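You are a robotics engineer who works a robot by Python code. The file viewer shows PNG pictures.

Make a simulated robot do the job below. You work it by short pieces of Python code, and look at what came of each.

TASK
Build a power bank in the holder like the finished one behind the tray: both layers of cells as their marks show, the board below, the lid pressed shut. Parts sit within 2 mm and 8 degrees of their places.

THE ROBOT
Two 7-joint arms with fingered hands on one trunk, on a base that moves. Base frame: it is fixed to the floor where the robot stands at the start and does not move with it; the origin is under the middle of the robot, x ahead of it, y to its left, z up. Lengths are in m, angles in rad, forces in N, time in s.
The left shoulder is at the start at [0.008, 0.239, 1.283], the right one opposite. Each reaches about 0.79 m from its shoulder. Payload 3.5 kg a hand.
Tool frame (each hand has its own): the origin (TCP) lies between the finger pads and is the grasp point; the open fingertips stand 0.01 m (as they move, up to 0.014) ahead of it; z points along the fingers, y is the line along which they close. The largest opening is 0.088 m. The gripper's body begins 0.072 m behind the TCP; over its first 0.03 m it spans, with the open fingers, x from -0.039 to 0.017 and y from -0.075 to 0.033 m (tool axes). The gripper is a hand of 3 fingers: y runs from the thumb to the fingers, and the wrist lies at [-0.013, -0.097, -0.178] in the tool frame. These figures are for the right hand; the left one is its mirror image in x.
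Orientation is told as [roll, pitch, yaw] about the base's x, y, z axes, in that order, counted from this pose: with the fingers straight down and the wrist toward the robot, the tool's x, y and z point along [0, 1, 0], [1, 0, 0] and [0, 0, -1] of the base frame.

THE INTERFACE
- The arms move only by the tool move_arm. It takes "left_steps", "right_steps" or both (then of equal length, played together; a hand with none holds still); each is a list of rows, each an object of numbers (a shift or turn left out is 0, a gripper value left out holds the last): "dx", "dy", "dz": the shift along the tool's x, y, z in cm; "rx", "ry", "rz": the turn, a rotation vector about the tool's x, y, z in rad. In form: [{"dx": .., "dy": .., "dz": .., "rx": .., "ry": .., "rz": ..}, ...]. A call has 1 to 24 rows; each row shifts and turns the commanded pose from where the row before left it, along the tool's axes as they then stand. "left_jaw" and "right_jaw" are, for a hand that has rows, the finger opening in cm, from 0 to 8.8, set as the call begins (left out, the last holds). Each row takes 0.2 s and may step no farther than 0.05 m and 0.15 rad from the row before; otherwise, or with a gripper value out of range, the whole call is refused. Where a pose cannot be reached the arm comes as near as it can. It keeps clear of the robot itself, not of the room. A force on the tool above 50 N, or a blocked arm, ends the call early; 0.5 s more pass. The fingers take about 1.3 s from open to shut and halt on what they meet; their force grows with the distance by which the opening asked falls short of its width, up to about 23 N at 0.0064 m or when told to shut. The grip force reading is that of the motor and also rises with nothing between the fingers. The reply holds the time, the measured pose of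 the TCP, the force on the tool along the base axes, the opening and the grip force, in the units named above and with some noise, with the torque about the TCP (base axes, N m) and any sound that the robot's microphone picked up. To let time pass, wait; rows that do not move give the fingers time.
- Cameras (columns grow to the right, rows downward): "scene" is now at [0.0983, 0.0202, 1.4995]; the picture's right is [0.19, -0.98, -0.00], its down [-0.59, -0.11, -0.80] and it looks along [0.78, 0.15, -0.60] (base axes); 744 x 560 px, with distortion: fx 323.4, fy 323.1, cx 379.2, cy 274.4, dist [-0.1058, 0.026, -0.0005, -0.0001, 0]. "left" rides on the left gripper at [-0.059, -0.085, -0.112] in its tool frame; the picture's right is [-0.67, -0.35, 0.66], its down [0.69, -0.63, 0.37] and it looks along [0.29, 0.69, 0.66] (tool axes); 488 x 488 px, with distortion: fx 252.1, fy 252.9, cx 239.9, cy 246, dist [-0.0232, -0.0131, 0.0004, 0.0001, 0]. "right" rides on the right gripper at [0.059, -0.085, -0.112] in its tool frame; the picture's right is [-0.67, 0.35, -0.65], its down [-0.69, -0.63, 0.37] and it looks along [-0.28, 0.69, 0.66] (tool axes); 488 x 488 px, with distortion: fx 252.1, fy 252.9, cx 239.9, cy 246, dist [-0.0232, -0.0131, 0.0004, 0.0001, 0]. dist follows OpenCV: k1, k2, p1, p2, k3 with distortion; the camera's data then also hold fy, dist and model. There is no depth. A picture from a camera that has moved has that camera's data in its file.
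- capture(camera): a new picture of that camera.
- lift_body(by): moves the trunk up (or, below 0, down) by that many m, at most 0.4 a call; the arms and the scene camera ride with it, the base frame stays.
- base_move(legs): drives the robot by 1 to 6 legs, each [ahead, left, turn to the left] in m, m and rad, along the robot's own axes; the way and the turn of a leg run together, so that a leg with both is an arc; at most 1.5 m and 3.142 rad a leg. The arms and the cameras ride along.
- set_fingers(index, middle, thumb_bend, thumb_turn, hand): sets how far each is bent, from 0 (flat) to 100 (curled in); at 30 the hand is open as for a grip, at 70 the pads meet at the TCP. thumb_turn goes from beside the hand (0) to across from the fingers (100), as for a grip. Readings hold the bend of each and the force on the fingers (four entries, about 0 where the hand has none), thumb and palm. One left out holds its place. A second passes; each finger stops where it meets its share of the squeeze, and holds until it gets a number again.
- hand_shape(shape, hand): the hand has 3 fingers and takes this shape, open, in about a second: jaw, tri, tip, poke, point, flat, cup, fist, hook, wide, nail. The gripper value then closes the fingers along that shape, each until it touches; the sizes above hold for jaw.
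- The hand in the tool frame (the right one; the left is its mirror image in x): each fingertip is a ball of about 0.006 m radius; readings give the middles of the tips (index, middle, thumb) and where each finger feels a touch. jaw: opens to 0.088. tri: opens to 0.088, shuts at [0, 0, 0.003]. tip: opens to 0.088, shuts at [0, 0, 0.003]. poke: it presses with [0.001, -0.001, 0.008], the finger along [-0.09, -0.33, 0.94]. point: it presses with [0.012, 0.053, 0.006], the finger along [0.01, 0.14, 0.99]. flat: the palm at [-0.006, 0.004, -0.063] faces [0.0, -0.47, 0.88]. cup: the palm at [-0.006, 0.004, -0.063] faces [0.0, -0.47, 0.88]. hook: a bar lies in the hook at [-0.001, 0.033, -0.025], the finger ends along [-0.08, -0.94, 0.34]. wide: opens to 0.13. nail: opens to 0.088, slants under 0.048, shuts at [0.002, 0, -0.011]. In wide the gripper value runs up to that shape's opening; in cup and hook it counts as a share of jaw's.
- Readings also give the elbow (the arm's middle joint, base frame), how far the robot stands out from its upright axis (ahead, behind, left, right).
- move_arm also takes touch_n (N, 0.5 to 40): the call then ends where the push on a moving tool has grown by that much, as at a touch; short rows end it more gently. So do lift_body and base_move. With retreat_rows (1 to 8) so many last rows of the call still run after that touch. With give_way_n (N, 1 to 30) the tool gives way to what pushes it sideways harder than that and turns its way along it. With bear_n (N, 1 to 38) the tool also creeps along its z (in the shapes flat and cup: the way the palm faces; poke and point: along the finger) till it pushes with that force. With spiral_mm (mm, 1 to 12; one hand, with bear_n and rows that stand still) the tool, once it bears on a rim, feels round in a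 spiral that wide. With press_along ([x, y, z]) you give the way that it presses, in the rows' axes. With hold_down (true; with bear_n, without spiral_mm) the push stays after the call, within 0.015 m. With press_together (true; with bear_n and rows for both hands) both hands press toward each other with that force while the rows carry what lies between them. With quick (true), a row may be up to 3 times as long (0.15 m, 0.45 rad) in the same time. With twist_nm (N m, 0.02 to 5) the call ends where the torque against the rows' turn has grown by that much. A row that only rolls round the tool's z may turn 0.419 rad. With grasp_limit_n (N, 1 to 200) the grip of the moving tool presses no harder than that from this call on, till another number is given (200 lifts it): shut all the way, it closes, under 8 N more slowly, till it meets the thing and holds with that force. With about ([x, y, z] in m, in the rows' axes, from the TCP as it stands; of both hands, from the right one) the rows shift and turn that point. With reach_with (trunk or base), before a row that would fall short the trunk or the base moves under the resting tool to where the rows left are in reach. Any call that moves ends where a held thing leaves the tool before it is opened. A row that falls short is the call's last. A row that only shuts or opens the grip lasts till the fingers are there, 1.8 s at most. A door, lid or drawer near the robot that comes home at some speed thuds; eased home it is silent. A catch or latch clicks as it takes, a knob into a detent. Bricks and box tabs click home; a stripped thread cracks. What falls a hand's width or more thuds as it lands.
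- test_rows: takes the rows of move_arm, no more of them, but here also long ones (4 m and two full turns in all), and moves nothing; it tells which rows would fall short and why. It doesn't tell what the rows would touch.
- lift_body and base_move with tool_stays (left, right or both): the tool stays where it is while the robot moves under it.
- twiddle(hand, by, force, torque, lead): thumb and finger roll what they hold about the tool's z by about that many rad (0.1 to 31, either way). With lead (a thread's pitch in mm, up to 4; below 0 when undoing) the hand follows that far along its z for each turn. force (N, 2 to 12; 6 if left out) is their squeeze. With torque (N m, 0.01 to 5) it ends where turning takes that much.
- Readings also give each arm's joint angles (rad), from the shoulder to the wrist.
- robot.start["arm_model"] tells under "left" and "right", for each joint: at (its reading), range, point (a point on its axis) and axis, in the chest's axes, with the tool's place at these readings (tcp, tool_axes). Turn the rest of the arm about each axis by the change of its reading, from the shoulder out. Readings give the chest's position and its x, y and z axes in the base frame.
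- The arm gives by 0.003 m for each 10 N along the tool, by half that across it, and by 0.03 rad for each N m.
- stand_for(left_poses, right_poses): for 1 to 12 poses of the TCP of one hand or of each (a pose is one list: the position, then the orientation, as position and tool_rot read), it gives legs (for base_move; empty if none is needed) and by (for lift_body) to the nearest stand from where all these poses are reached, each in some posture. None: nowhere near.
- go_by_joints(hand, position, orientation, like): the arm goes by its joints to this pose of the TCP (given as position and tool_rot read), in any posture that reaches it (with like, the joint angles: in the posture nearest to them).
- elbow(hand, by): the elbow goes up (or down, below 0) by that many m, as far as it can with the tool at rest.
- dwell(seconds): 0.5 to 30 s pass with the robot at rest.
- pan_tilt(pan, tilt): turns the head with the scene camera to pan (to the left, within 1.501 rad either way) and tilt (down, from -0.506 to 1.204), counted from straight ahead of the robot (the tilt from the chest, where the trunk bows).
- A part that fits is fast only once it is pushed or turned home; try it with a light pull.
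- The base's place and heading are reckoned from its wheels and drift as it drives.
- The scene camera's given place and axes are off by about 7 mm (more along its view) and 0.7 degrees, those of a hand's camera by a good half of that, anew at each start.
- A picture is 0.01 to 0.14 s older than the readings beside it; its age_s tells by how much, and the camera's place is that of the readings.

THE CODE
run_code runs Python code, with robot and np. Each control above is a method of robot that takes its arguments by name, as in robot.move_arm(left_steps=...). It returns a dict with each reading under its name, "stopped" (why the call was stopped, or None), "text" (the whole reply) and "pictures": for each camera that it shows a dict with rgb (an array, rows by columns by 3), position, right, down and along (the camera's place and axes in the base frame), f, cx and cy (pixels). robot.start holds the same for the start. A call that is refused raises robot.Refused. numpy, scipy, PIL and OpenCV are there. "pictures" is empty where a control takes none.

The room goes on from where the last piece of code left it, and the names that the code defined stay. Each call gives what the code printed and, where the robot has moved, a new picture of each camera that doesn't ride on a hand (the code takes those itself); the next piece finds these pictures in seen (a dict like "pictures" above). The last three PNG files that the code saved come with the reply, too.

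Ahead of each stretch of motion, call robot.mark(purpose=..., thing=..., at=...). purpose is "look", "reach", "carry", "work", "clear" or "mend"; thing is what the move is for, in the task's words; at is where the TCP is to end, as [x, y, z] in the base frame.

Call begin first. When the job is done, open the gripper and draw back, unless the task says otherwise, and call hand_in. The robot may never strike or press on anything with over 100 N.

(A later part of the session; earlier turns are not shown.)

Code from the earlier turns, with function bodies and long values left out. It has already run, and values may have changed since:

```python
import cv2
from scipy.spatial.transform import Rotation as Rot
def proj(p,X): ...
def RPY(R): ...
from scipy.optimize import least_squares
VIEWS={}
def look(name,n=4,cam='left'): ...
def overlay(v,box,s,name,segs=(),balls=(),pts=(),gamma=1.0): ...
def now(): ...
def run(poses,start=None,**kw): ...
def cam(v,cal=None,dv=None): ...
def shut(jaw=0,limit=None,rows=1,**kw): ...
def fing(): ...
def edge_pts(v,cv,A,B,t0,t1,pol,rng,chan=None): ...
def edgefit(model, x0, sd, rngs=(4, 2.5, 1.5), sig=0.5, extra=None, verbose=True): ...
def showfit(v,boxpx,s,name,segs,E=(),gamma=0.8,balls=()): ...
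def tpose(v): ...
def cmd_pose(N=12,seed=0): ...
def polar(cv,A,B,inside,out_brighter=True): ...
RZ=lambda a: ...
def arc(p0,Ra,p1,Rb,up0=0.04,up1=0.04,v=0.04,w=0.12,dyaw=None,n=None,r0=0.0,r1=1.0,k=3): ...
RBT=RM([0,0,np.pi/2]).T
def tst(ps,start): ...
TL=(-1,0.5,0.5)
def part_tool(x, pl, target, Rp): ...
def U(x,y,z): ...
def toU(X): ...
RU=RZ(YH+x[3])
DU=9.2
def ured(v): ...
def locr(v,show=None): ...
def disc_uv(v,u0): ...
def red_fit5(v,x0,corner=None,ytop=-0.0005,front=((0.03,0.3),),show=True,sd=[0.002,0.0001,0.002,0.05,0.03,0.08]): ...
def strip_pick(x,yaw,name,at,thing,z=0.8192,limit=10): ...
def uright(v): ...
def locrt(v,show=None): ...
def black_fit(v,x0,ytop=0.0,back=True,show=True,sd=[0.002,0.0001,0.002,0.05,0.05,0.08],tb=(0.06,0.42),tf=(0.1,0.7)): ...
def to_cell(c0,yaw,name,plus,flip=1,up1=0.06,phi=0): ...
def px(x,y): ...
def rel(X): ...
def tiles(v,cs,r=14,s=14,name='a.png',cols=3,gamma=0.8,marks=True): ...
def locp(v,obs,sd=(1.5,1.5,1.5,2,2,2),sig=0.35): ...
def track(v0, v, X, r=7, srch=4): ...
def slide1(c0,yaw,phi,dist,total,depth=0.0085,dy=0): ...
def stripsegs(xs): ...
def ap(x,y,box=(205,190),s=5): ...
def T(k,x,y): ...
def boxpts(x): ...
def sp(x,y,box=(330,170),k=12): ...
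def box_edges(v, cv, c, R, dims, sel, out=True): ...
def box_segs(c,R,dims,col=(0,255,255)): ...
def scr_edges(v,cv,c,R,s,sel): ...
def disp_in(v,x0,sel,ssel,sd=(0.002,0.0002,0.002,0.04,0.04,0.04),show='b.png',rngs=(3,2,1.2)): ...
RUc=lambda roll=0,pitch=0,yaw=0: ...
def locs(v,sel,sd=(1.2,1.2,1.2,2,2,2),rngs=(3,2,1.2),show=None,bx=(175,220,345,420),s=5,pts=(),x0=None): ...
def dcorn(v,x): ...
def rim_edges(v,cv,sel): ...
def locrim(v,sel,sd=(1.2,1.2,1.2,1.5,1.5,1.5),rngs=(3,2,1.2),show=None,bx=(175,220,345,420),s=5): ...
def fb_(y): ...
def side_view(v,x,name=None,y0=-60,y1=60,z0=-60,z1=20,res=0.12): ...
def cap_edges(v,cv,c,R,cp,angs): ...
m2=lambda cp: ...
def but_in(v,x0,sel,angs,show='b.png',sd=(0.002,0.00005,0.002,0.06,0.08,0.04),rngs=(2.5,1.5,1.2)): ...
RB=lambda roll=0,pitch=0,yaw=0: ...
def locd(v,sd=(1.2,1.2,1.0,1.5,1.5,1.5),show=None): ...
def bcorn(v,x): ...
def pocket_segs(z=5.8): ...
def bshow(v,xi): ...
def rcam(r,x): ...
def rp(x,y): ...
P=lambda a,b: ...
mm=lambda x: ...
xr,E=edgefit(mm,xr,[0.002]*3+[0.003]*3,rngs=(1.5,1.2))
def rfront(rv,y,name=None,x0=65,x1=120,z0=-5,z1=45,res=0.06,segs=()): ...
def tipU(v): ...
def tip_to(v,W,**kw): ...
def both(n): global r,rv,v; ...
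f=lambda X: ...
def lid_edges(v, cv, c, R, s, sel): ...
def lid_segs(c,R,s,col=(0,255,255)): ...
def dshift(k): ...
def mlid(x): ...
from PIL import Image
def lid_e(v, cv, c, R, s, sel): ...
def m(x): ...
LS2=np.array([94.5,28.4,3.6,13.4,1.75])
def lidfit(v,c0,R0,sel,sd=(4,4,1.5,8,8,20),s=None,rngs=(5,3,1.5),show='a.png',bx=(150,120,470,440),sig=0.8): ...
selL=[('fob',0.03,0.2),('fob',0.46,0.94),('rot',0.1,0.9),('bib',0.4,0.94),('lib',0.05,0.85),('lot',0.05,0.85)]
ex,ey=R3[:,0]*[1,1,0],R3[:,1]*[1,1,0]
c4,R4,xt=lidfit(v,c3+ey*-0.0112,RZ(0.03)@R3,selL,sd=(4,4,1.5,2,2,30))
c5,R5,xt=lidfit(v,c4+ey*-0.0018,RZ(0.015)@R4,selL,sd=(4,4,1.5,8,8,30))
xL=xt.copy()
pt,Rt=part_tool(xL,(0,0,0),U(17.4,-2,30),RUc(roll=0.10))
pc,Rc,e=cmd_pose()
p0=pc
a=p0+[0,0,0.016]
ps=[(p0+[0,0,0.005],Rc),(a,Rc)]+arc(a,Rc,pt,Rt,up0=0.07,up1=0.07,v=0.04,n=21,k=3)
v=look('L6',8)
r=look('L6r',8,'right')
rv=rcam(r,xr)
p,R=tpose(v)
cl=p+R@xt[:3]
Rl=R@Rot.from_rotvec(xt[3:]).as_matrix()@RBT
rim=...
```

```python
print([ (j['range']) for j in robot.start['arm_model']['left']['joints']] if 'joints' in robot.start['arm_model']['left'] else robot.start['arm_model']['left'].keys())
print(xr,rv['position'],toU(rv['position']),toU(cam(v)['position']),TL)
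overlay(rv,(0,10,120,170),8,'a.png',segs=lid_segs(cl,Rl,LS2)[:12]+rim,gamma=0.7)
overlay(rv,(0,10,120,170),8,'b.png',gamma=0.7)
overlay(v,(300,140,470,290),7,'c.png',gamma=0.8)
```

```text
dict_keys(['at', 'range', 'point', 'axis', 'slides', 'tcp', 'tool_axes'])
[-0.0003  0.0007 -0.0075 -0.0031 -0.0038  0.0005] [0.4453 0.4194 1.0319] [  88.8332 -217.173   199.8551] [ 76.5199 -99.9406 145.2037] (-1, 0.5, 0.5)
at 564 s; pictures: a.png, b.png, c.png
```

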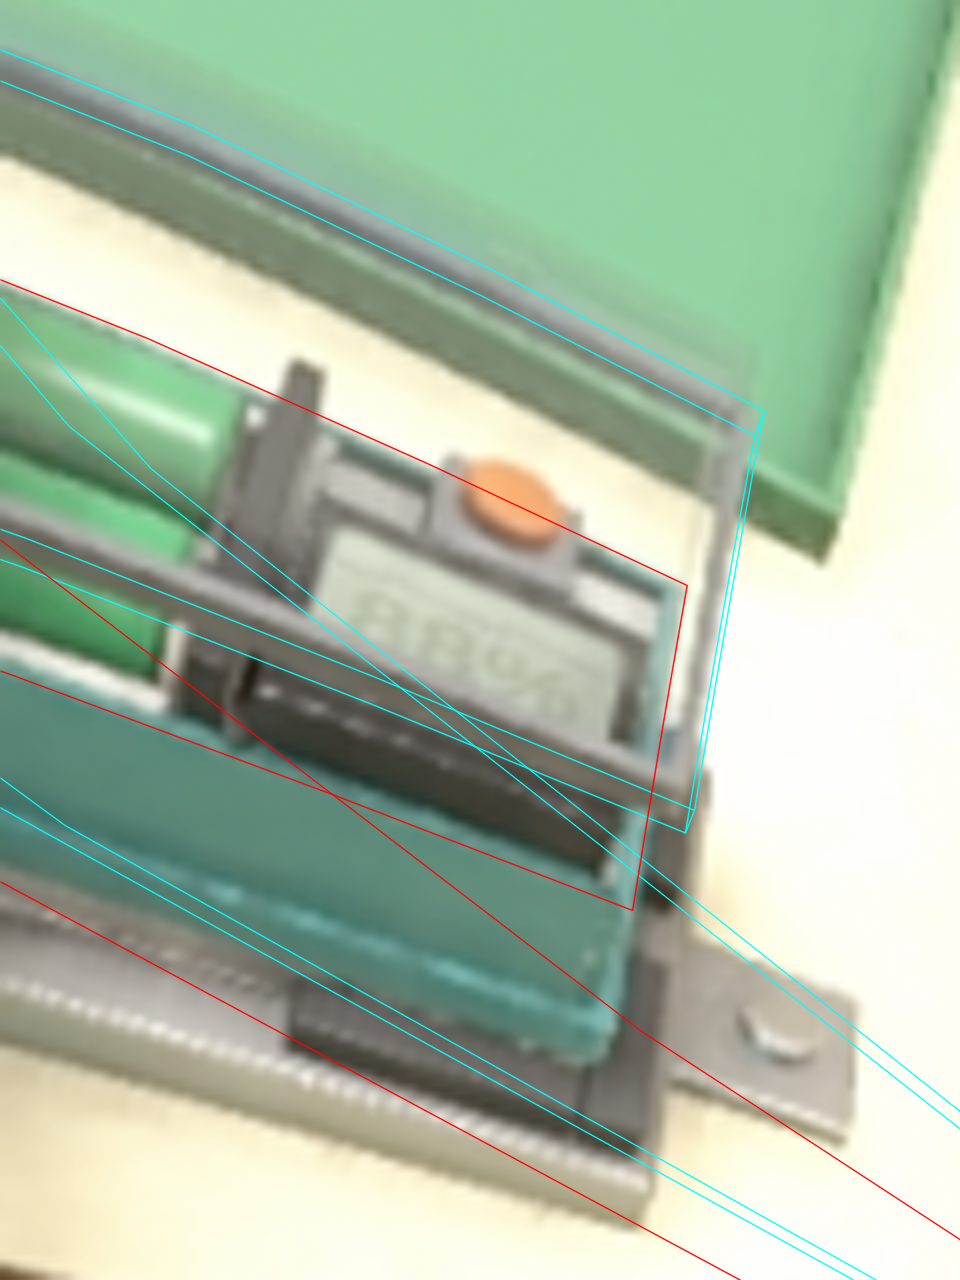

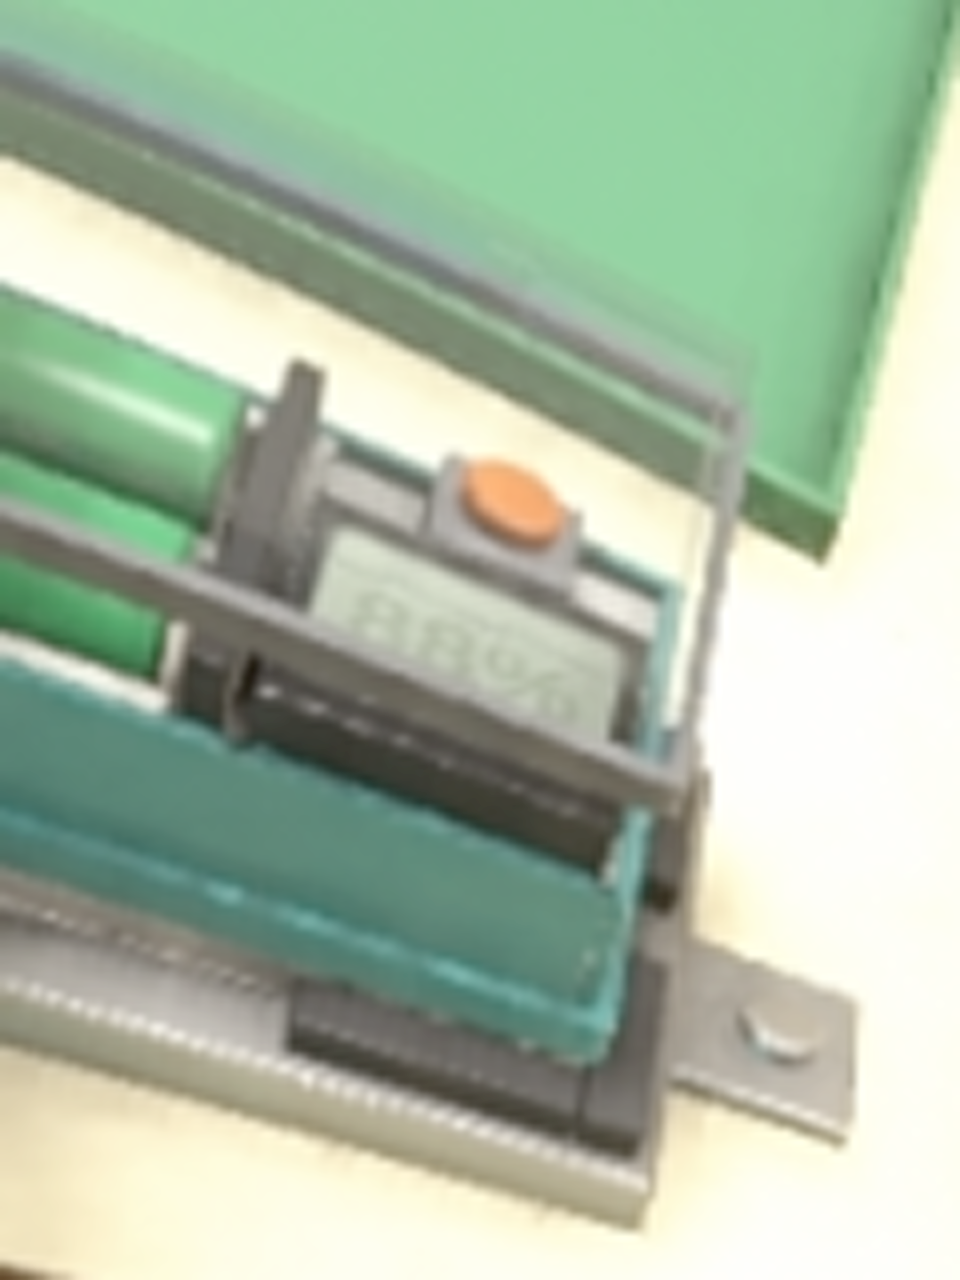

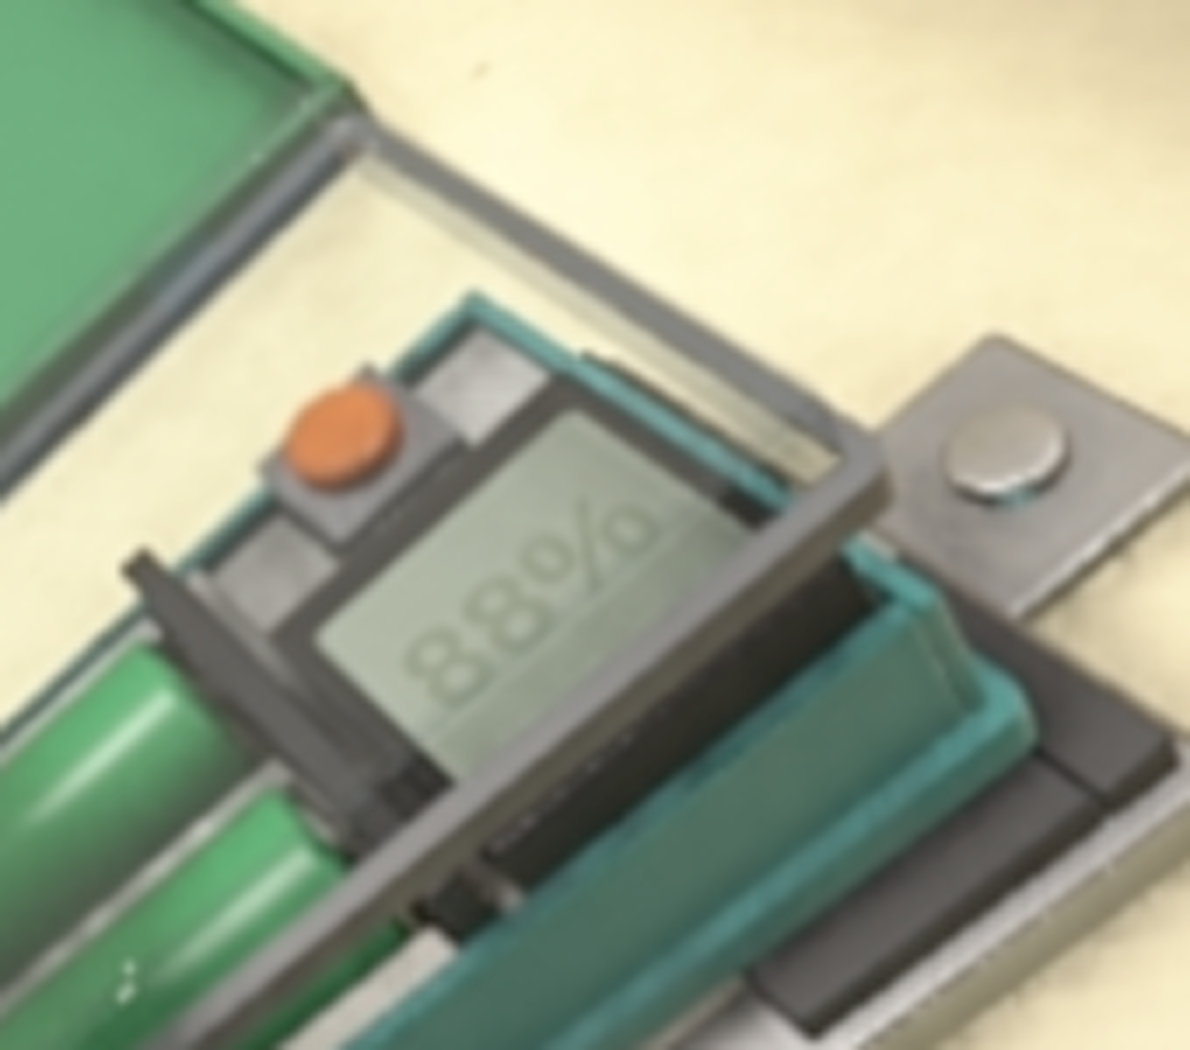

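```python
print(robot.start['arm_model']['left']['range'])
def lid_e2(v,cv,c,R,s,sel):
    out=lid_e(v,cv,c,R,s,[e[:3] for e in sel])
    return [o[:6]+(o[6]*(e[3] if len(e)>3 else 1),) for o,e in zip(out,sel)]
def case_e(v,cv,sel):
    xo,yo,xl=109.95,26.15,-75.15; xi_,yi=107.85,24.05; out=[]
    D=dict(ri=(U(xi_,-yi,DU),U(xi_,yi,DU),U(115,0,DU)),fi=(U(-73,-yi,DU),U(xi_,-yi,DU),U(50,-30,DU)),
           bo=(U(xl,yo,DU),U(xo,yo,DU),U(50,20,DU)),ro=(U(xo,-yo,DU),U(xo,yo,DU),U(100,0,DU)),
           bi=(U(-73,yi,DU),U(xi_,yi,DU),U(50,30,DU)),
           vfl=(U(xl,-yo,DU),U(xl,-yo,DU-18.9),U(-60,-yo,0)))
    for k,t0,t1 in sel:
        A,B,m=D[k]; out.append((v,cv,A,B,t0,t1,polar(cv,A,B,m,False),TL))
    return out
def joint(v,r,xt0,selL,selC,selRL,selRC,xr0,sdl=(1,1,1,10,15,10),rngs=(3,2,1.2),sig=0.8,show=True,sdr=(1.5,1.5,1.5,3,3,3)):
    def parts(x):
        cv=cam(v,dv=x[:6]); rv=rcam(r,xr0+x[12:18]); p=v['tp']+x[:3]; R=Rot.from_rotvec(x[3:6]).as_matrix()@v['tR']
        xt=xt0+x[6:12]; return cv,rv,p+R@xt[:3],R@Rot.from_rotvec(xt[3:]).as_matrix()@RBT,xt
    def m(x):
        cv,rv,c,R,_=parts(x)
        return lid_e2(v,cv,c,R,LS2,selL)+case_e(v,cv,selC)+lid_e2(r,rv,c,R,LS2,selRL)+case_e(r,rv,selRC)
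    x,E=edgefit(m,np.zeros(18),np.r_[1.5,1.5,1.5,2,2,2,sdl,sdr]*1e-3,rngs=rngs,sig=sig,verbose=False)
    cv,rv,c,R,xt=parts(x); v['dv']=x[:6]; rr=Rot.from_matrix(RU.T@R).as_rotvec()
    print('n',[len(e) for e in E]); print('dv',(x[:3]@RU*1e3).round(2),(x[3:6]*1e3).round(1),'xt',(xt[:3]*1e3).round(2),xt[3:].round(4),'dxr',(x[12:]*1e3).round(1))
    print('lid U',toU(c).round(2),'roll %.4f pitch %.4f yaw %.4f'%(rr[0],-rr[1],rr[2]))
    print(' inner foot corners FL,FR,BR,BL',[toU(c+R@np.array([a*92.75,b*26.65,0])*1e-3).round(1).tolist() for a,b in((-1,-1),(1,-1),(1,1),(-1,1))])
    if show:
        nl=len(selL)+len(selC); M=m(x); sg=lambda MM:[(e[2]+(e[3]-e[2])*e[4],e[2]+(e[3]-e[2])*e[5]) for e in MM]
        showfit(v,np.array((150,135,460,430)),4,'a.png',sg(M[:nl]),E[:nl],gamma=0.7)
        showfit(rv,np.array((0,10,110,150)),8,'b.png',sg(M[nl:]),E[nl:],gamma=0.8)
    return c,R,xt,xr0+x[12:18]
selL=[('fob',0.03,0.08,0),('fob',0.47,0.7,0),('fob',0.78,0.94,-1),('fit',0.5,0.68,0),('rot',0.12,0.9),('rib',0.15,0.9),('bib',0.42,0.94),('lib',0.08,0.88),('lot',0.08,0.88)]
selC=[('bo',0.5,0.72),('bo',0.945,0.99),('ro',0.76,0.97),('fi',0.04,0.3),('fi',0.42,0.72),('fi',0.8,0.98),('ri',0.75,0.95),('vfl',0.1,0.7)]
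selRL=[('rot',0.22,0.62),('rib',0.3,0.62),('bib',0.58,0.95),('fob',0.82,0.95,-1),('fit',0.85,0.94)]
selRC=[('bo',0.79,0.84),('bo',0.95,0.99),('ro',0.6,0.97),('fi',0.66,0.74),('fi',0.82,0.98),('ri',0.8,0.95)]
cL,RL,xt6,xr6=joint(v,r,xt,selL,selC,selRL,selRC,xr)
```

```text
[[-1.15192, 2.96706], [-0.40143, 2.56563], [-2.56563, 2.56563], [0.03491, 2.51327], [-2.86234, 2.86234], [-2.86234, 2.86234], [-3.00197, 3.00197]]
n [7, 42, 41, 31, 48, 43, 96, 37, 40, 36, 9, 9, 37, 58, 44, 8, 6, 13, 10, 56, 26, 17, 6, 6, 9, 4, 29, 3]
dv [-0.41  2.17 -0.38] [0.6 4.2 0. ] xt [-0.81 -2.05 12.96] [-0.0194  0.0045  0.0019] dxr [ 0.4 -1.3  2.  -2.4  2.3 -0.6]
lid U [17.16  1.05 26.71] roll 0.1139 pitch -0.0171 yaw 0.0110
 inner foot corners FL,FR,BR,BL [[-75.3, -26.5, 25.2], [110.2, -24.3, 22.1], [109.6, 28.6, 28.2], [-75.8, 26.4, 31.3]]
at 564 s; pictures: a.png, b.png
```

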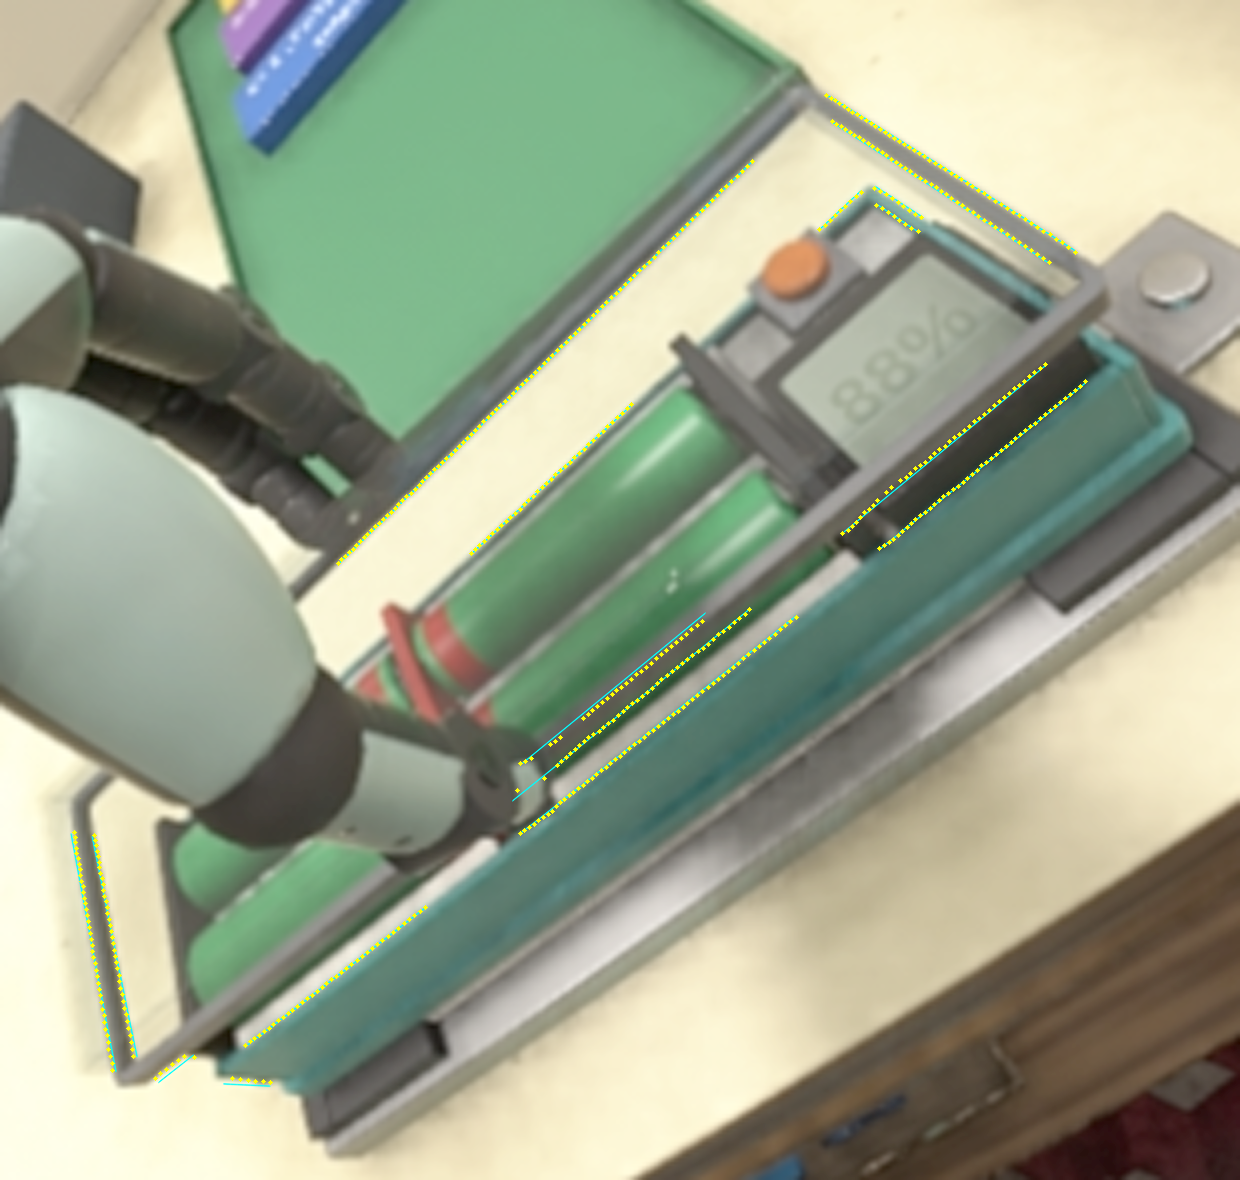

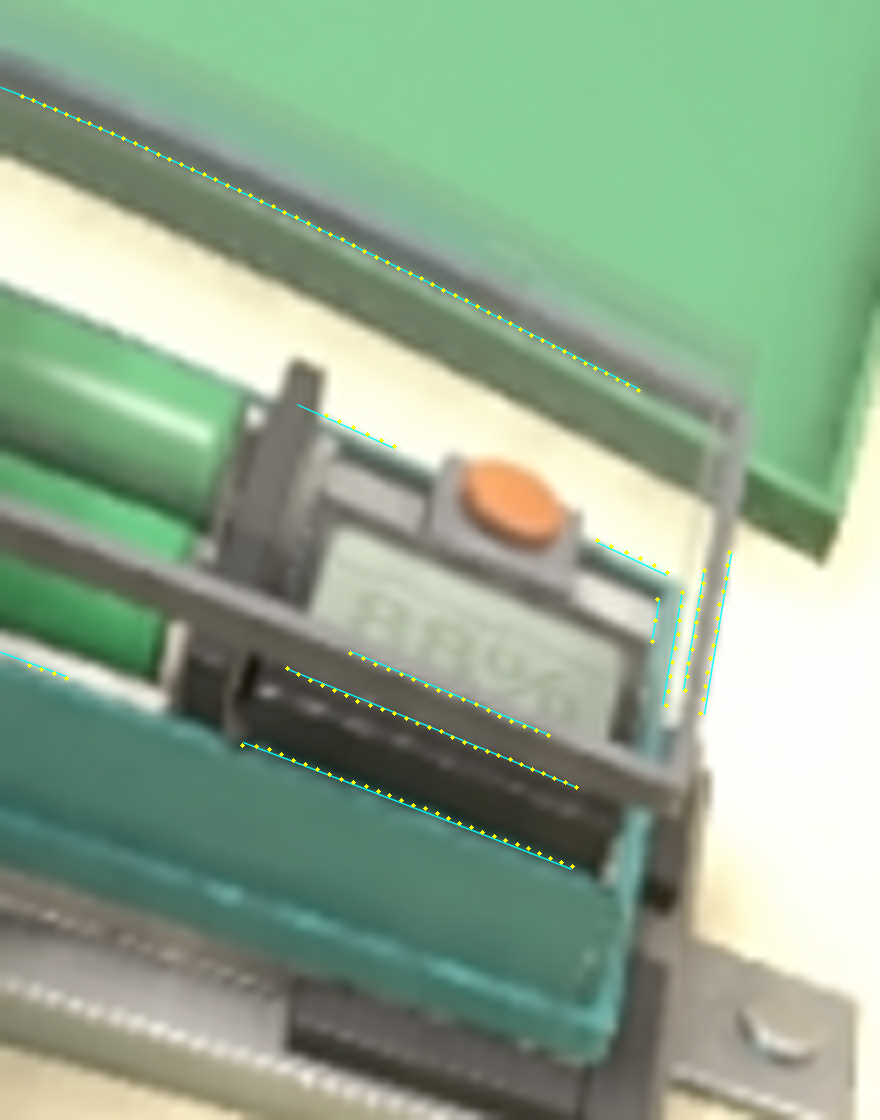

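```python
GR=(-0.5,1,-0.5)
def lid_e2(v,cv,c,R,s,sel):
    out=lid_e(v,cv,c,R,s,[e[:3] for e in sel])
    return [o[:6]+(o[6]*(e[3] if len(e)>3 else 1),)+tuple(e[4:]) for o,e in zip(out,sel)]
selL=[('fob',0.03,0.07,1),('fob',0.52,0.7,1,GR),('fob',0.8,0.94,-1),('fit',0.52,0.7,1,GR),('fit',0.13,0.26,1,GR),('fit',0.82,0.92,1),('rot',0.12,0.9),('rib',0.15,0.9),('bib',0.42,0.94),('lib',0.08,0.88),('lot',0.08,0.88),('fit',0.02,0.05,1)]
for sd in [(1,1,1,10,15,10),(0.5,0.5,0.5,5,5,5)]:
    cL,RL,xt6,xr6=joint(v,r,xL,selL,selC,selRL,selRC,xr,sdl=sd,rngs=(3,2,1.5,1.2))
print('kin',Rot.from_matrix(RU.T@v['tR']@RBT).as_rotvec(),toU(v['tp']))
```

```text
n [4, 40, 9, 40, 21, 0, 47, 42, 95, 36, 39, 3, 36, 9, 9, 38, 58, 44, 8, 0, 13, 10, 56, 26, 17, 5, 6, 9, 4, 29, 3]
dv [-0.11  3.01 -2.33] [18.7  0.1 -1.5] xt [-0.61 -1.31 12.71] [ 0.0074 -0.0009  0.0131] dxr [ 0.6  0.6  0.1 -2.6  1.5 -0.6]
lid U [17.29  2.84 25.08] roll 0.1054 pitch -0.0093 yaw -0.0017
 inner foot corners FL,FR,BR,BL [[-75.5, -23.6, 23.1], [110.0, -23.8, 21.4], [110.1, 29.2, 27.0], [-75.4, 29.5, 28.8]]
n [2, 40, 36, 40, 20, 0, 47, 42, 95, 36, 39, 3, 36, 9, 9, 38, 58, 44, 8, 0, 13, 10, 56, 26, 17, 5, 6, 9, 4, 29, 3]
dv [-0.14  2.95 -2.17] [16.4  0.2 -1.5] xt [-0.55 -1.39 12.63] [ 0.0052 -0.0024  0.0157] dxr [ 0.5  0.4  0.2 -2.2  1.7 -0.9]
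lid U [17.2   2.65 25.32] roll 0.1053 pitch -0.0080 yaw -0.0044
 inner foot corners FL,FR,BR,BL [[-75.7, -23.5, 23.3], [109.8, -24.2, 21.8], [110.1, 28.8, 27.4], [-75.4, 29.5, 28.9]]
kin [0.0942 0.0081 0.0129] [16.9069 -0.3121 40.1913]
at 564 s; pictures: a.png, b.png
```

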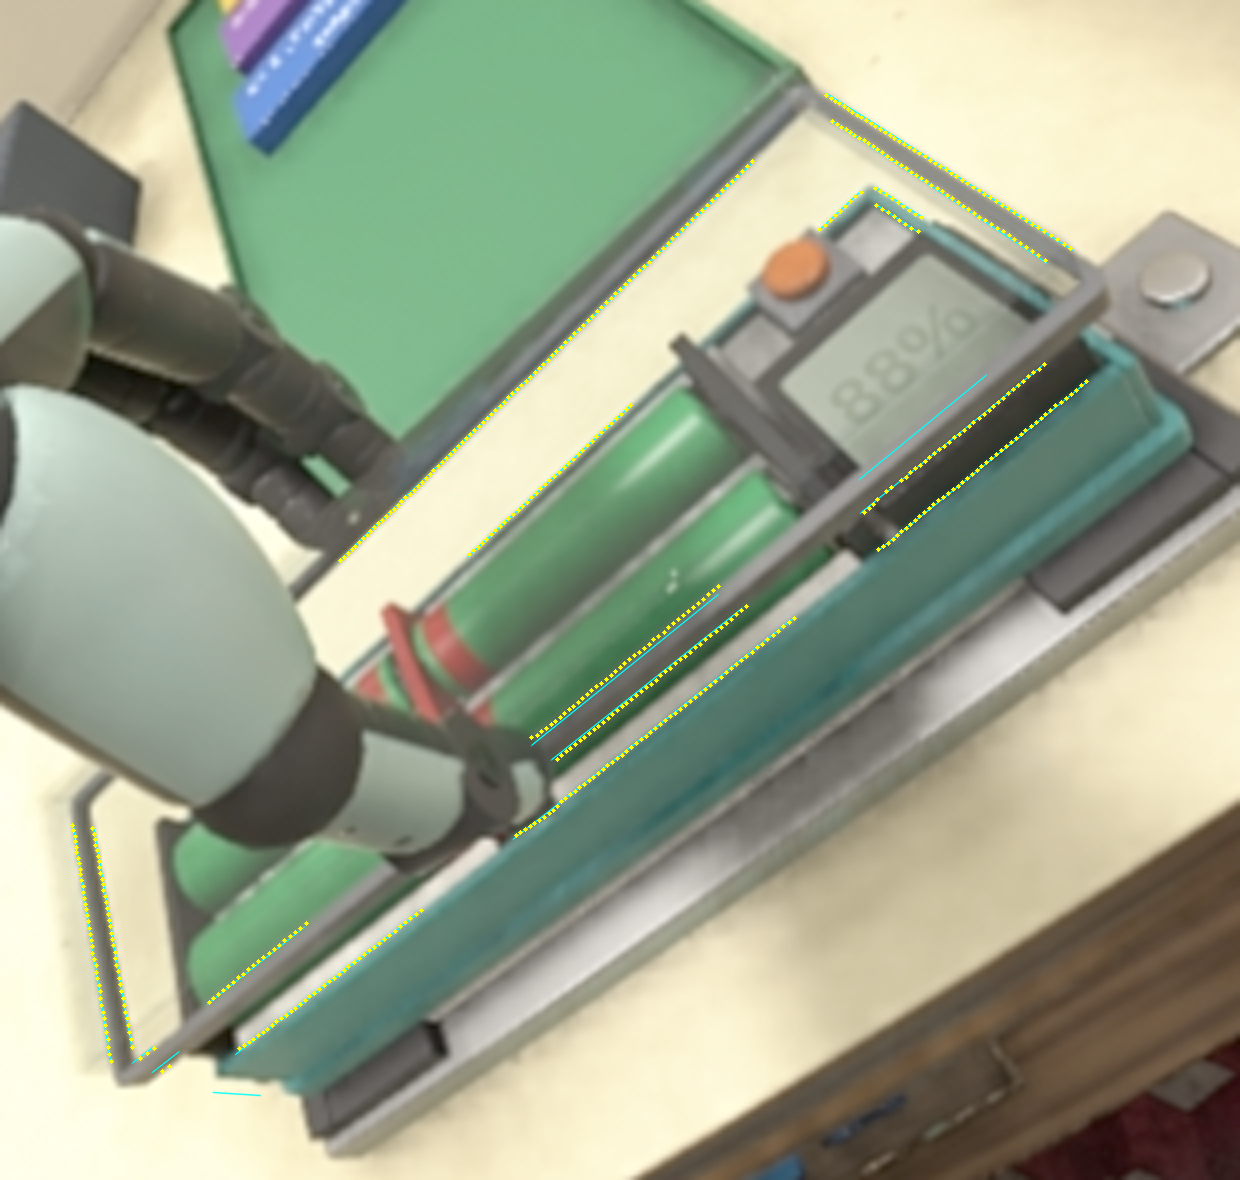

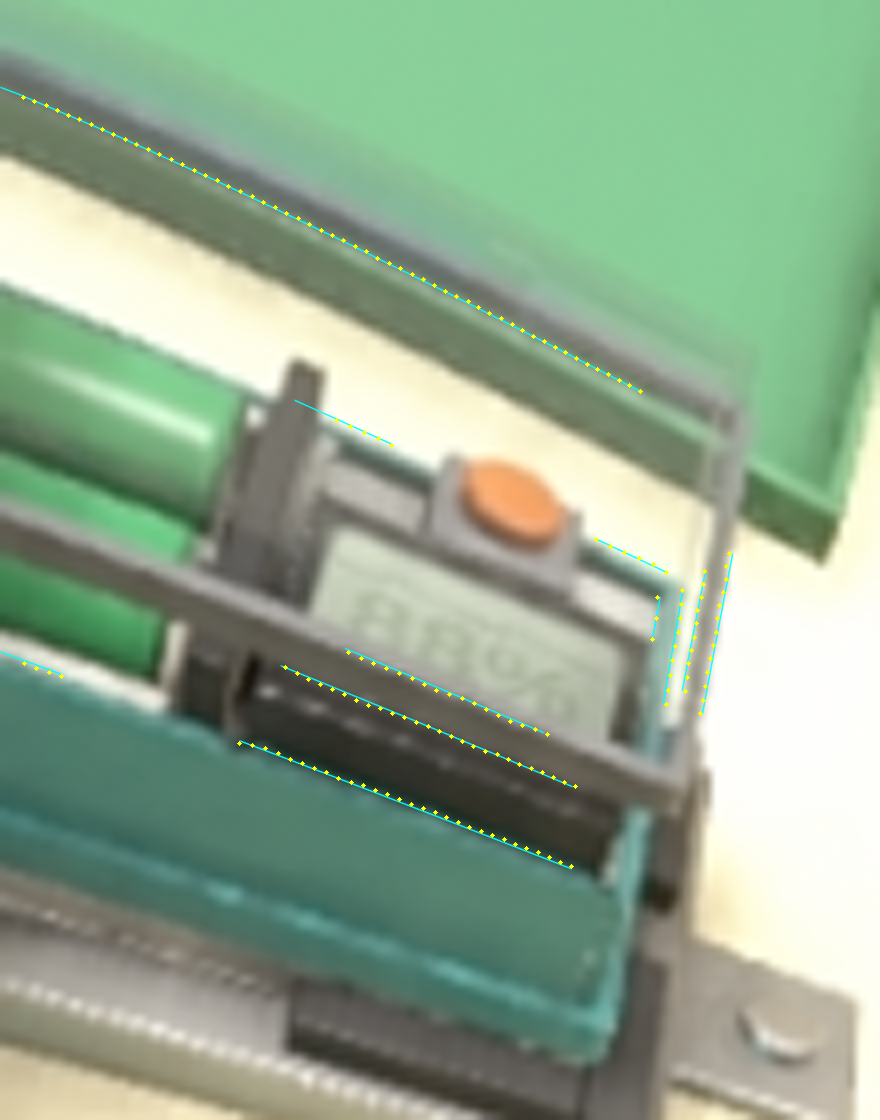

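```python
def lidmove(cur,tgts,ss=(0.3,0.65,0.9,1),**kw):
    # cur, tgts: (x,y,z,roll,pitch,yaw) of the lid's foot middle in U
    p,R=now(); c0=U(*cur[:3]); R0=RUc(*cur[3:]); ps=[]; prev=np.array(cur,float)
    for t in tgts:
        t=np.array(t,float)
        for s in ss:
            w=prev+(t-prev)*s; D=RUc(*w[3:])@R0.T; ps.append((U(*w[:3])+D@(p-c0),D@R))
        prev=t
    run(ps,(p,R),**kw); fing()
def both(n):
    global v,r,rv
    v=look(n,8); r=look(n+'r',8,'right'); rv=rcam(r,xr6)
    p,R=tpose(v); c=p+R@xL[:3]; Rl=R@Rot.from_rotvec(xL[3:]).as_matrix()@RBT; rr=Rot.from_matrix(RU.T@Rl).as_rotvec()
    print('kin lid',toU(c).round(2),'roll %.4f pitch %.4f yaw %.4f'%(rr[0],-rr[1],rr[2]),'cmd-now',((cmd_pose()[0]-p)@RU*1000).round(2))
p,R=tpose(VIEWS['L6']); print(toU(VIEWS['L6']['tp']+VIEWS['L6']['tR']@xL[:3]))
robot.mark(purpose='carry',thing='lid',at=part_tool(xL,(0,0,0),U(17.4,0,6.1),RUc())[0].tolist())
lidmove((17.2,1.9,26.0,0.108,-0.012,0.003),[(17.4,-2.5,19.8,0.14,0,0)],touch_n=1.5)
both('L7')
overlay(v,(140,120,470,450),3.6,'a.png',gamma=0.7)
overlay(rv,(0,10,120,170),8,'b.png',gamma=0.8)
```

```text
[17.0694 -0.3268 27.621 ]
t 564.9 stop: None p [0.3903 0.6376 0.8653] rpy [-0.0062 -0.1186  1.5022] F [-0.4, -0.6, 0.4] M [0.0, 0.02, -0.01] w 0.0457 g 10.2 elb [0.1136, 0.5217, 0.9053]
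   > left_touch: [[-0.0056, 0.0247, 0.0028], [0.0103, 0.0256, 0.0024], [-0.0009, -0.0271, 0.0021]]
tips [[-0.005, 0.0278, 0.0029], [0.0103, 0.0289, 0.003], [0.0004, -0.0302, 0.0022]] ff [6.3, 4.1, 0.0, 0.0, 10.6, 0.0] q [0.49, 0.026, -0.595, 1.869, 0.442, -2.519, 2.142]
kin lid [16.31 -4.03 20.69] roll 0.1249 pitch 0.0108 yaw 0.0055 cmd-now [ 2.88 -0.87  2.23]
at 565 s; pictures: scene, a.png, b.png
```

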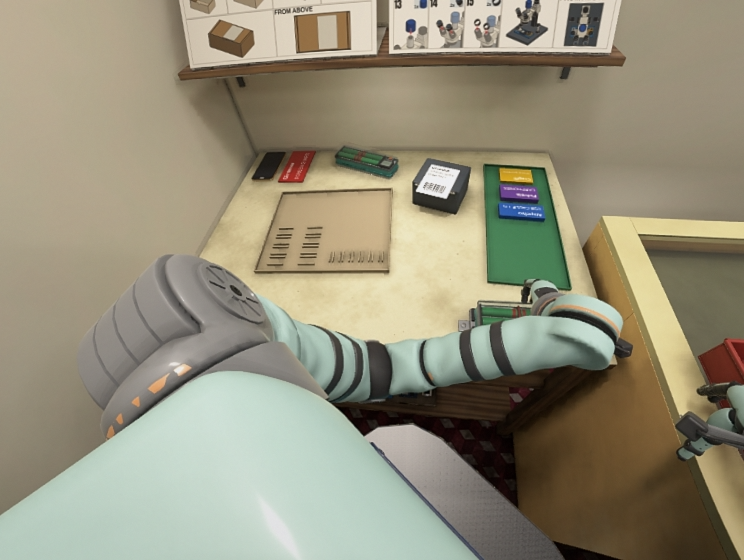

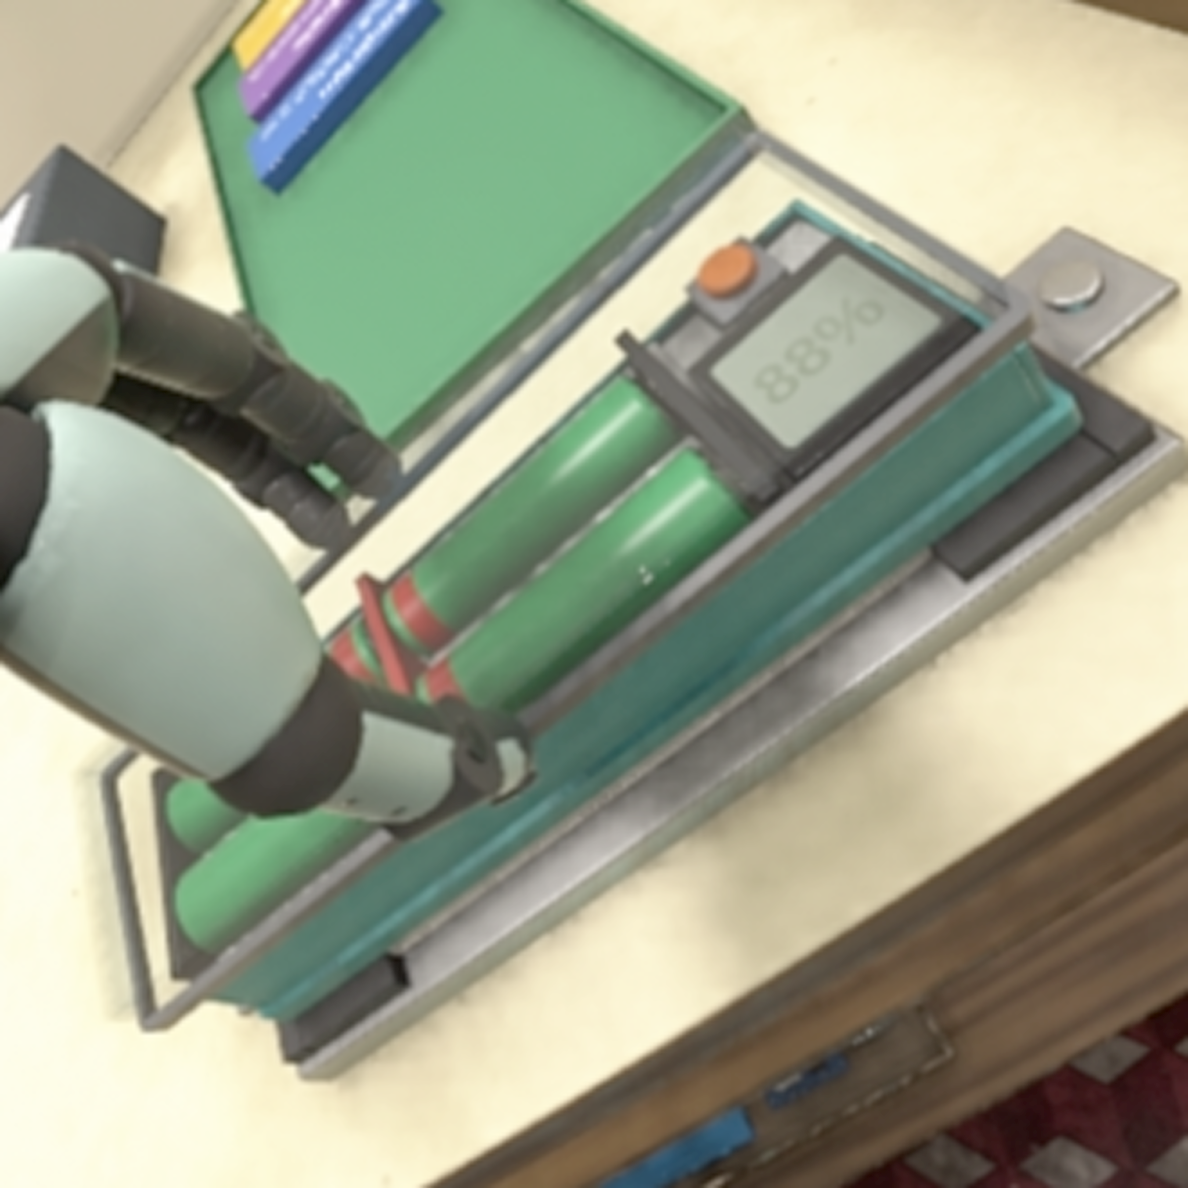

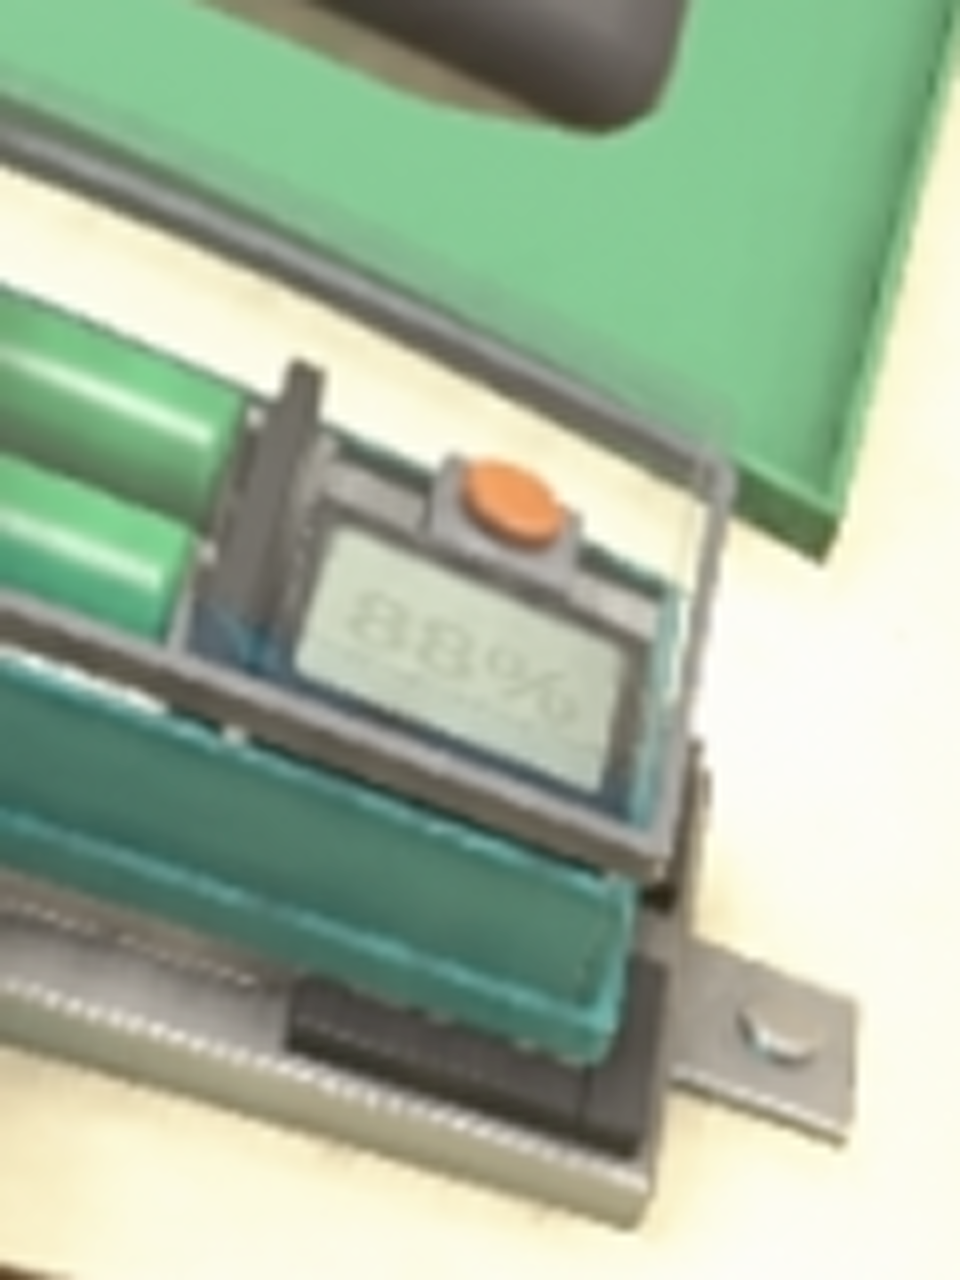

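```python
def edgefit2(model,x0,sd,rngs=(3,2,1.2),sig=0.3,xs=None):
    x0=np.array(x0,float); x=x0.copy() if xs is None else np.array(xs,float); sd=np.array(sd,float)
    for rng in rngs:
        E=[edge_pts(*m[:7],rng,*m[7:]) for m in model(x)]
        A=[(np.array([q[0] for q in e]),np.array([q[1] for q in e]),np.array([q[2] for q in e])) if len(e)>1 else None for e in E]
        def raw(y): return [((proj(m[1],m[2]+a[0][:,None]*(m[3]-m[2]))-a[1])*a[2]).sum(1) if a else np.zeros(0) for m,a in zip(model(x0+y*sd),A)]
        def f(y):
            out=[]
            for d in raw(y):
                if len(d): z=d/sig; z=np.sign(z)*np.sqrt(2*2.25*(np.sqrt(1+z*z/2.25)-1)); out.append(z/np.sqrt(max(len(d),8)/2.5))
            return np.concatenate(out+[y])
        s=least_squares(f,(x-x0)/sd); x=x0+s.x*sd
    cov=np.linalg.inv(s.jac.T@s.jac)*np.outer(sd,sd)
    return x,E,[float(d.mean().round(2)) if len(d) else None for d in raw(s.x)],cov
def mjoint(sets,xt0,xr0,sdl=(0.7,0.7,0.7,8,10,8),sdv=(1.5,1.5,1.5,3,3,3),rngs=(3,2,1.2),free=(0.3,0.3,0.3,2,3,2),xs=None,show=True):
    n=len(sets)
    def parts(x,i):
        v,r=VIEWS[sets[i][0]],VIEWS[sets[i][0]+'r']; o=16+12*i; dv=x[o:o+6]; xt=xt0+x[:6]+x[o+6:o+12]
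        cv=cam(v,dv=dv); rv=rcam(r,xr0+x[6:12]); p=v['tp']+dv[:3]; R=Rot.from_rotvec(dv[3:]).as_matrix()@v['tR']
        return v,r,cv,rv,p+R@xt[:3],R@Rot.from_rotvec(xt[3:]).as_matrix()@RBT,xt,LS2+np.array([x[12],x[13],x[14],0,x[15]])*1e3
    def m1(x,i):
        v,r,cv,rv,c,R,_,s=parts(x,i); S=sets[i]
        return lid_e2(v,cv,c,R,s,S[1])+case_e(v,cv,S[2])+lid_e2(r,rv,c,R,s,S[3])+case_e(r,rv,S[4])
    m=lambda x:sum([m1(x,i) for i in range(n)],[])
    sd=np.r_[sdl,1.5,1.5,1.5,3,3,3,0.3,0.25,0.4,0.4,np.tile(np.r_[sdv,free],n)]*1e-3
    x,E,res,cov=edgefit2(m,np.zeros(len(sd)),sd,rngs=rngs,xs=xs); k=0; outs=[]
    print('shape',parts(x,0)[-1].round(2),'dxr',(x[6:12]*1e3).round(1))
    for i in range(n):
        v,r,cv,rv,c,R,xt,s=parts(x,i); S=sets[i]; o=16+12*i; v['dv']=x[o:o+6]; rr=Rot.from_matrix(RU.T@R).as_rotvec()
        g=lambda y:(lambda P:np.r_[toU(P[4]),Rot.from_matrix(RU.T@P[5]).as_rotvec()*1e3])(parts(y,i)); J=np.array([(g(x+np.eye(len(x))[j]*1e-6)-g(x))/1e-6 for j in range(len(x))]).T
        print(S[0],'dv',(x[o:o+3]@RU*1e3).round(2),(x[o+3:o+6]*1e3).round(1),'xt',(xt[:3]*1e3).round(2),xt[3:].round(4))
        print('  lid U',toU(c).round(2),'roll %.4f pitch %.4f yaw %.4f'%(rr[0],-rr[1],rr[2]),'sd',np.sqrt(np.diag(J@cov@J.T)).round(2))
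        print('  inner foot FL,FR,BR,BL',[toU(c+R@np.array([a*93.0,b*26.6,0])*1e-3).round(1).tolist() for a,b in((-1,-1),(1,-1),(1,1),(-1,1))])
        M=m1(x,i); names=[e[0] for j in range(1,5) for e in S[j]]; print('  res',' '.join('%s:%s(%d)'%(a,b,len(e)) for a,b,e in zip(names,res[k:],E[k:])))
        if show and i==n-1:
            nl=len(S[1])+len(S[2]); sg=lambda MM:[(e[2]+(e[3]-e[2])*e[4],e[2]+(e[3]-e[2])*e[5]) for e in MM]
            showfit(v,np.array((150,135,460,430)),4,'a.png',sg(M[:nl]),E[k:k+nl],gamma=0.7)
            showfit(rv,np.array((0,10,110,150)),8,'b.png',sg(M[nl:]),E[k+nl:],gamma=0.8)
        k+=len(M); outs.append(np.r_[toU(c),rr[0],-rr[1],rr[2]])
    return outs,x,xt
S6=('L6',selL,selC,selRL,selRC)
S7=('L7',[('fob',0.02,0.05,1),('fob',0.12,0.26,1,GR),('fob',0.5,0.94,1,GR),('fit',0.52,0.7,1,GR),('fit',0.13,0.26,1,GR),('rot',0.15,0.9),('rib',0.6,0.9),('bib',0.5,0.94),('lib',0.08,0.88),('lot',0.08,0.88),('fit',0.02,0.05,1)],
    [('bo',0.5,0.72),('bo',0.945,0.99),('ro',0.76,0.97),('ri',0.75,0.95),('vfl',0.3,0.75)],
    [('rot',0.3,0.8),('rib',0.45,0.8),('bib',0.6,0.95),('fob',0.82,0.95,-1)],
    [('bo',0.79,0.84),('bo',0.95,0.99),('ro',0.7,0.97),('fi',0.66,0.74),('ri',0.8,0.95)])
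xs=np.zeros(40); xs[16:22]=xs[28:34]=np.r_[RU@[-0.4,2.2,-0.6],0,3,0]*1e-3
outs,xj,xtj=mjoint([S6,S7],xL,xr6,xs=xs)
```

```text
shape [94.72 27.63  3.47 13.4   1.56] dxr [-0.2 -2.4  2.1  0.6  5.  -2.4]
L6 dv [-0.58  1.71  0.39] [-2.5  3.2 -0. ] xt [-0.31 -1.14 12.92] [ 0.0114 -0.003   0.0011]
  lid U [16.5   1.45 27.6 ] roll 0.0800 pitch -0.0082 yaw 0.0115 sd [0.27 0.27 0.33 5.17 3.69 2.41]
  inner foot FL,FR,BR,BL [[-76.2, -26.2, 26.2], [109.8, -24.0, 24.8], [109.2, 29.1, 29.0], [-76.8, 26.9, 30.4]]
  res fob:-1.11(5) fob:None(0) fob:0.3(33) fit:-0.56(39) fit:0.45(20) fit:None(0) rot:-0.06(46) rib:-0.06(41) bib:0.21(96) lib:-0.1(36) lot:0.08(39) fit:0.37(3) bo:0.13(36) bo:-0.01(9) ro:0.15(9) fi:-0.11(37) fi:-0.39(58) fi:-0.0(43) ri:0.03(8) vfl:0.4(7) rot:0.15(12) rib:-0.01(9) bib:-0.37(55) fob:0.91(19) fit:-1.1(11) bo:0.21(6) bo:0.19(6) ro:-0.07(9) fi:-0.3(5) fi:0.04(29) ri:0.31(3)
L7 dv [-0.02  1.19  0.95] [-3.2  0.4  1.1] xt [-0.28 -1.53 12.72] [ 0.0125 -0.0061 -0.0019]
  lid U [16.33 -3.18 21.39] roll 0.1029 pitch 0.0114 yaw 0.0167 sd [0.28 0.35 0.4  5.38 4.05 3.04]
  inner foot FL,FR,BR,BL [[-76.2, -31.1, 17.5], [109.8, -28.1, 19.8], [108.8, 24.8, 25.3], [-77.1, 21.8, 23.0]]
  res fob:-0.05(4) fob:-0.89(18) fob:None(0) fit:0.14(22) fit:None(0) rot:0.15(44) rib:-0.16(14) bib:0.14(83) lib:-0.04(36) lot:0.12(39) fit:1.1(3) bo:-0.17(36) bo:0.08(9) ro:0.05(8) ri:-0.09(7) vfl:0.16(5) rot:0.07(16) rib:-0.09(10) bib:-0.6(35) fob:0.47(25) bo:0.21(5) bo:0.14(6) ro:-0.34(6) fi:-0.1(5) ri:0.16(3)
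at 565 s; pictures: a.png, b.png
```

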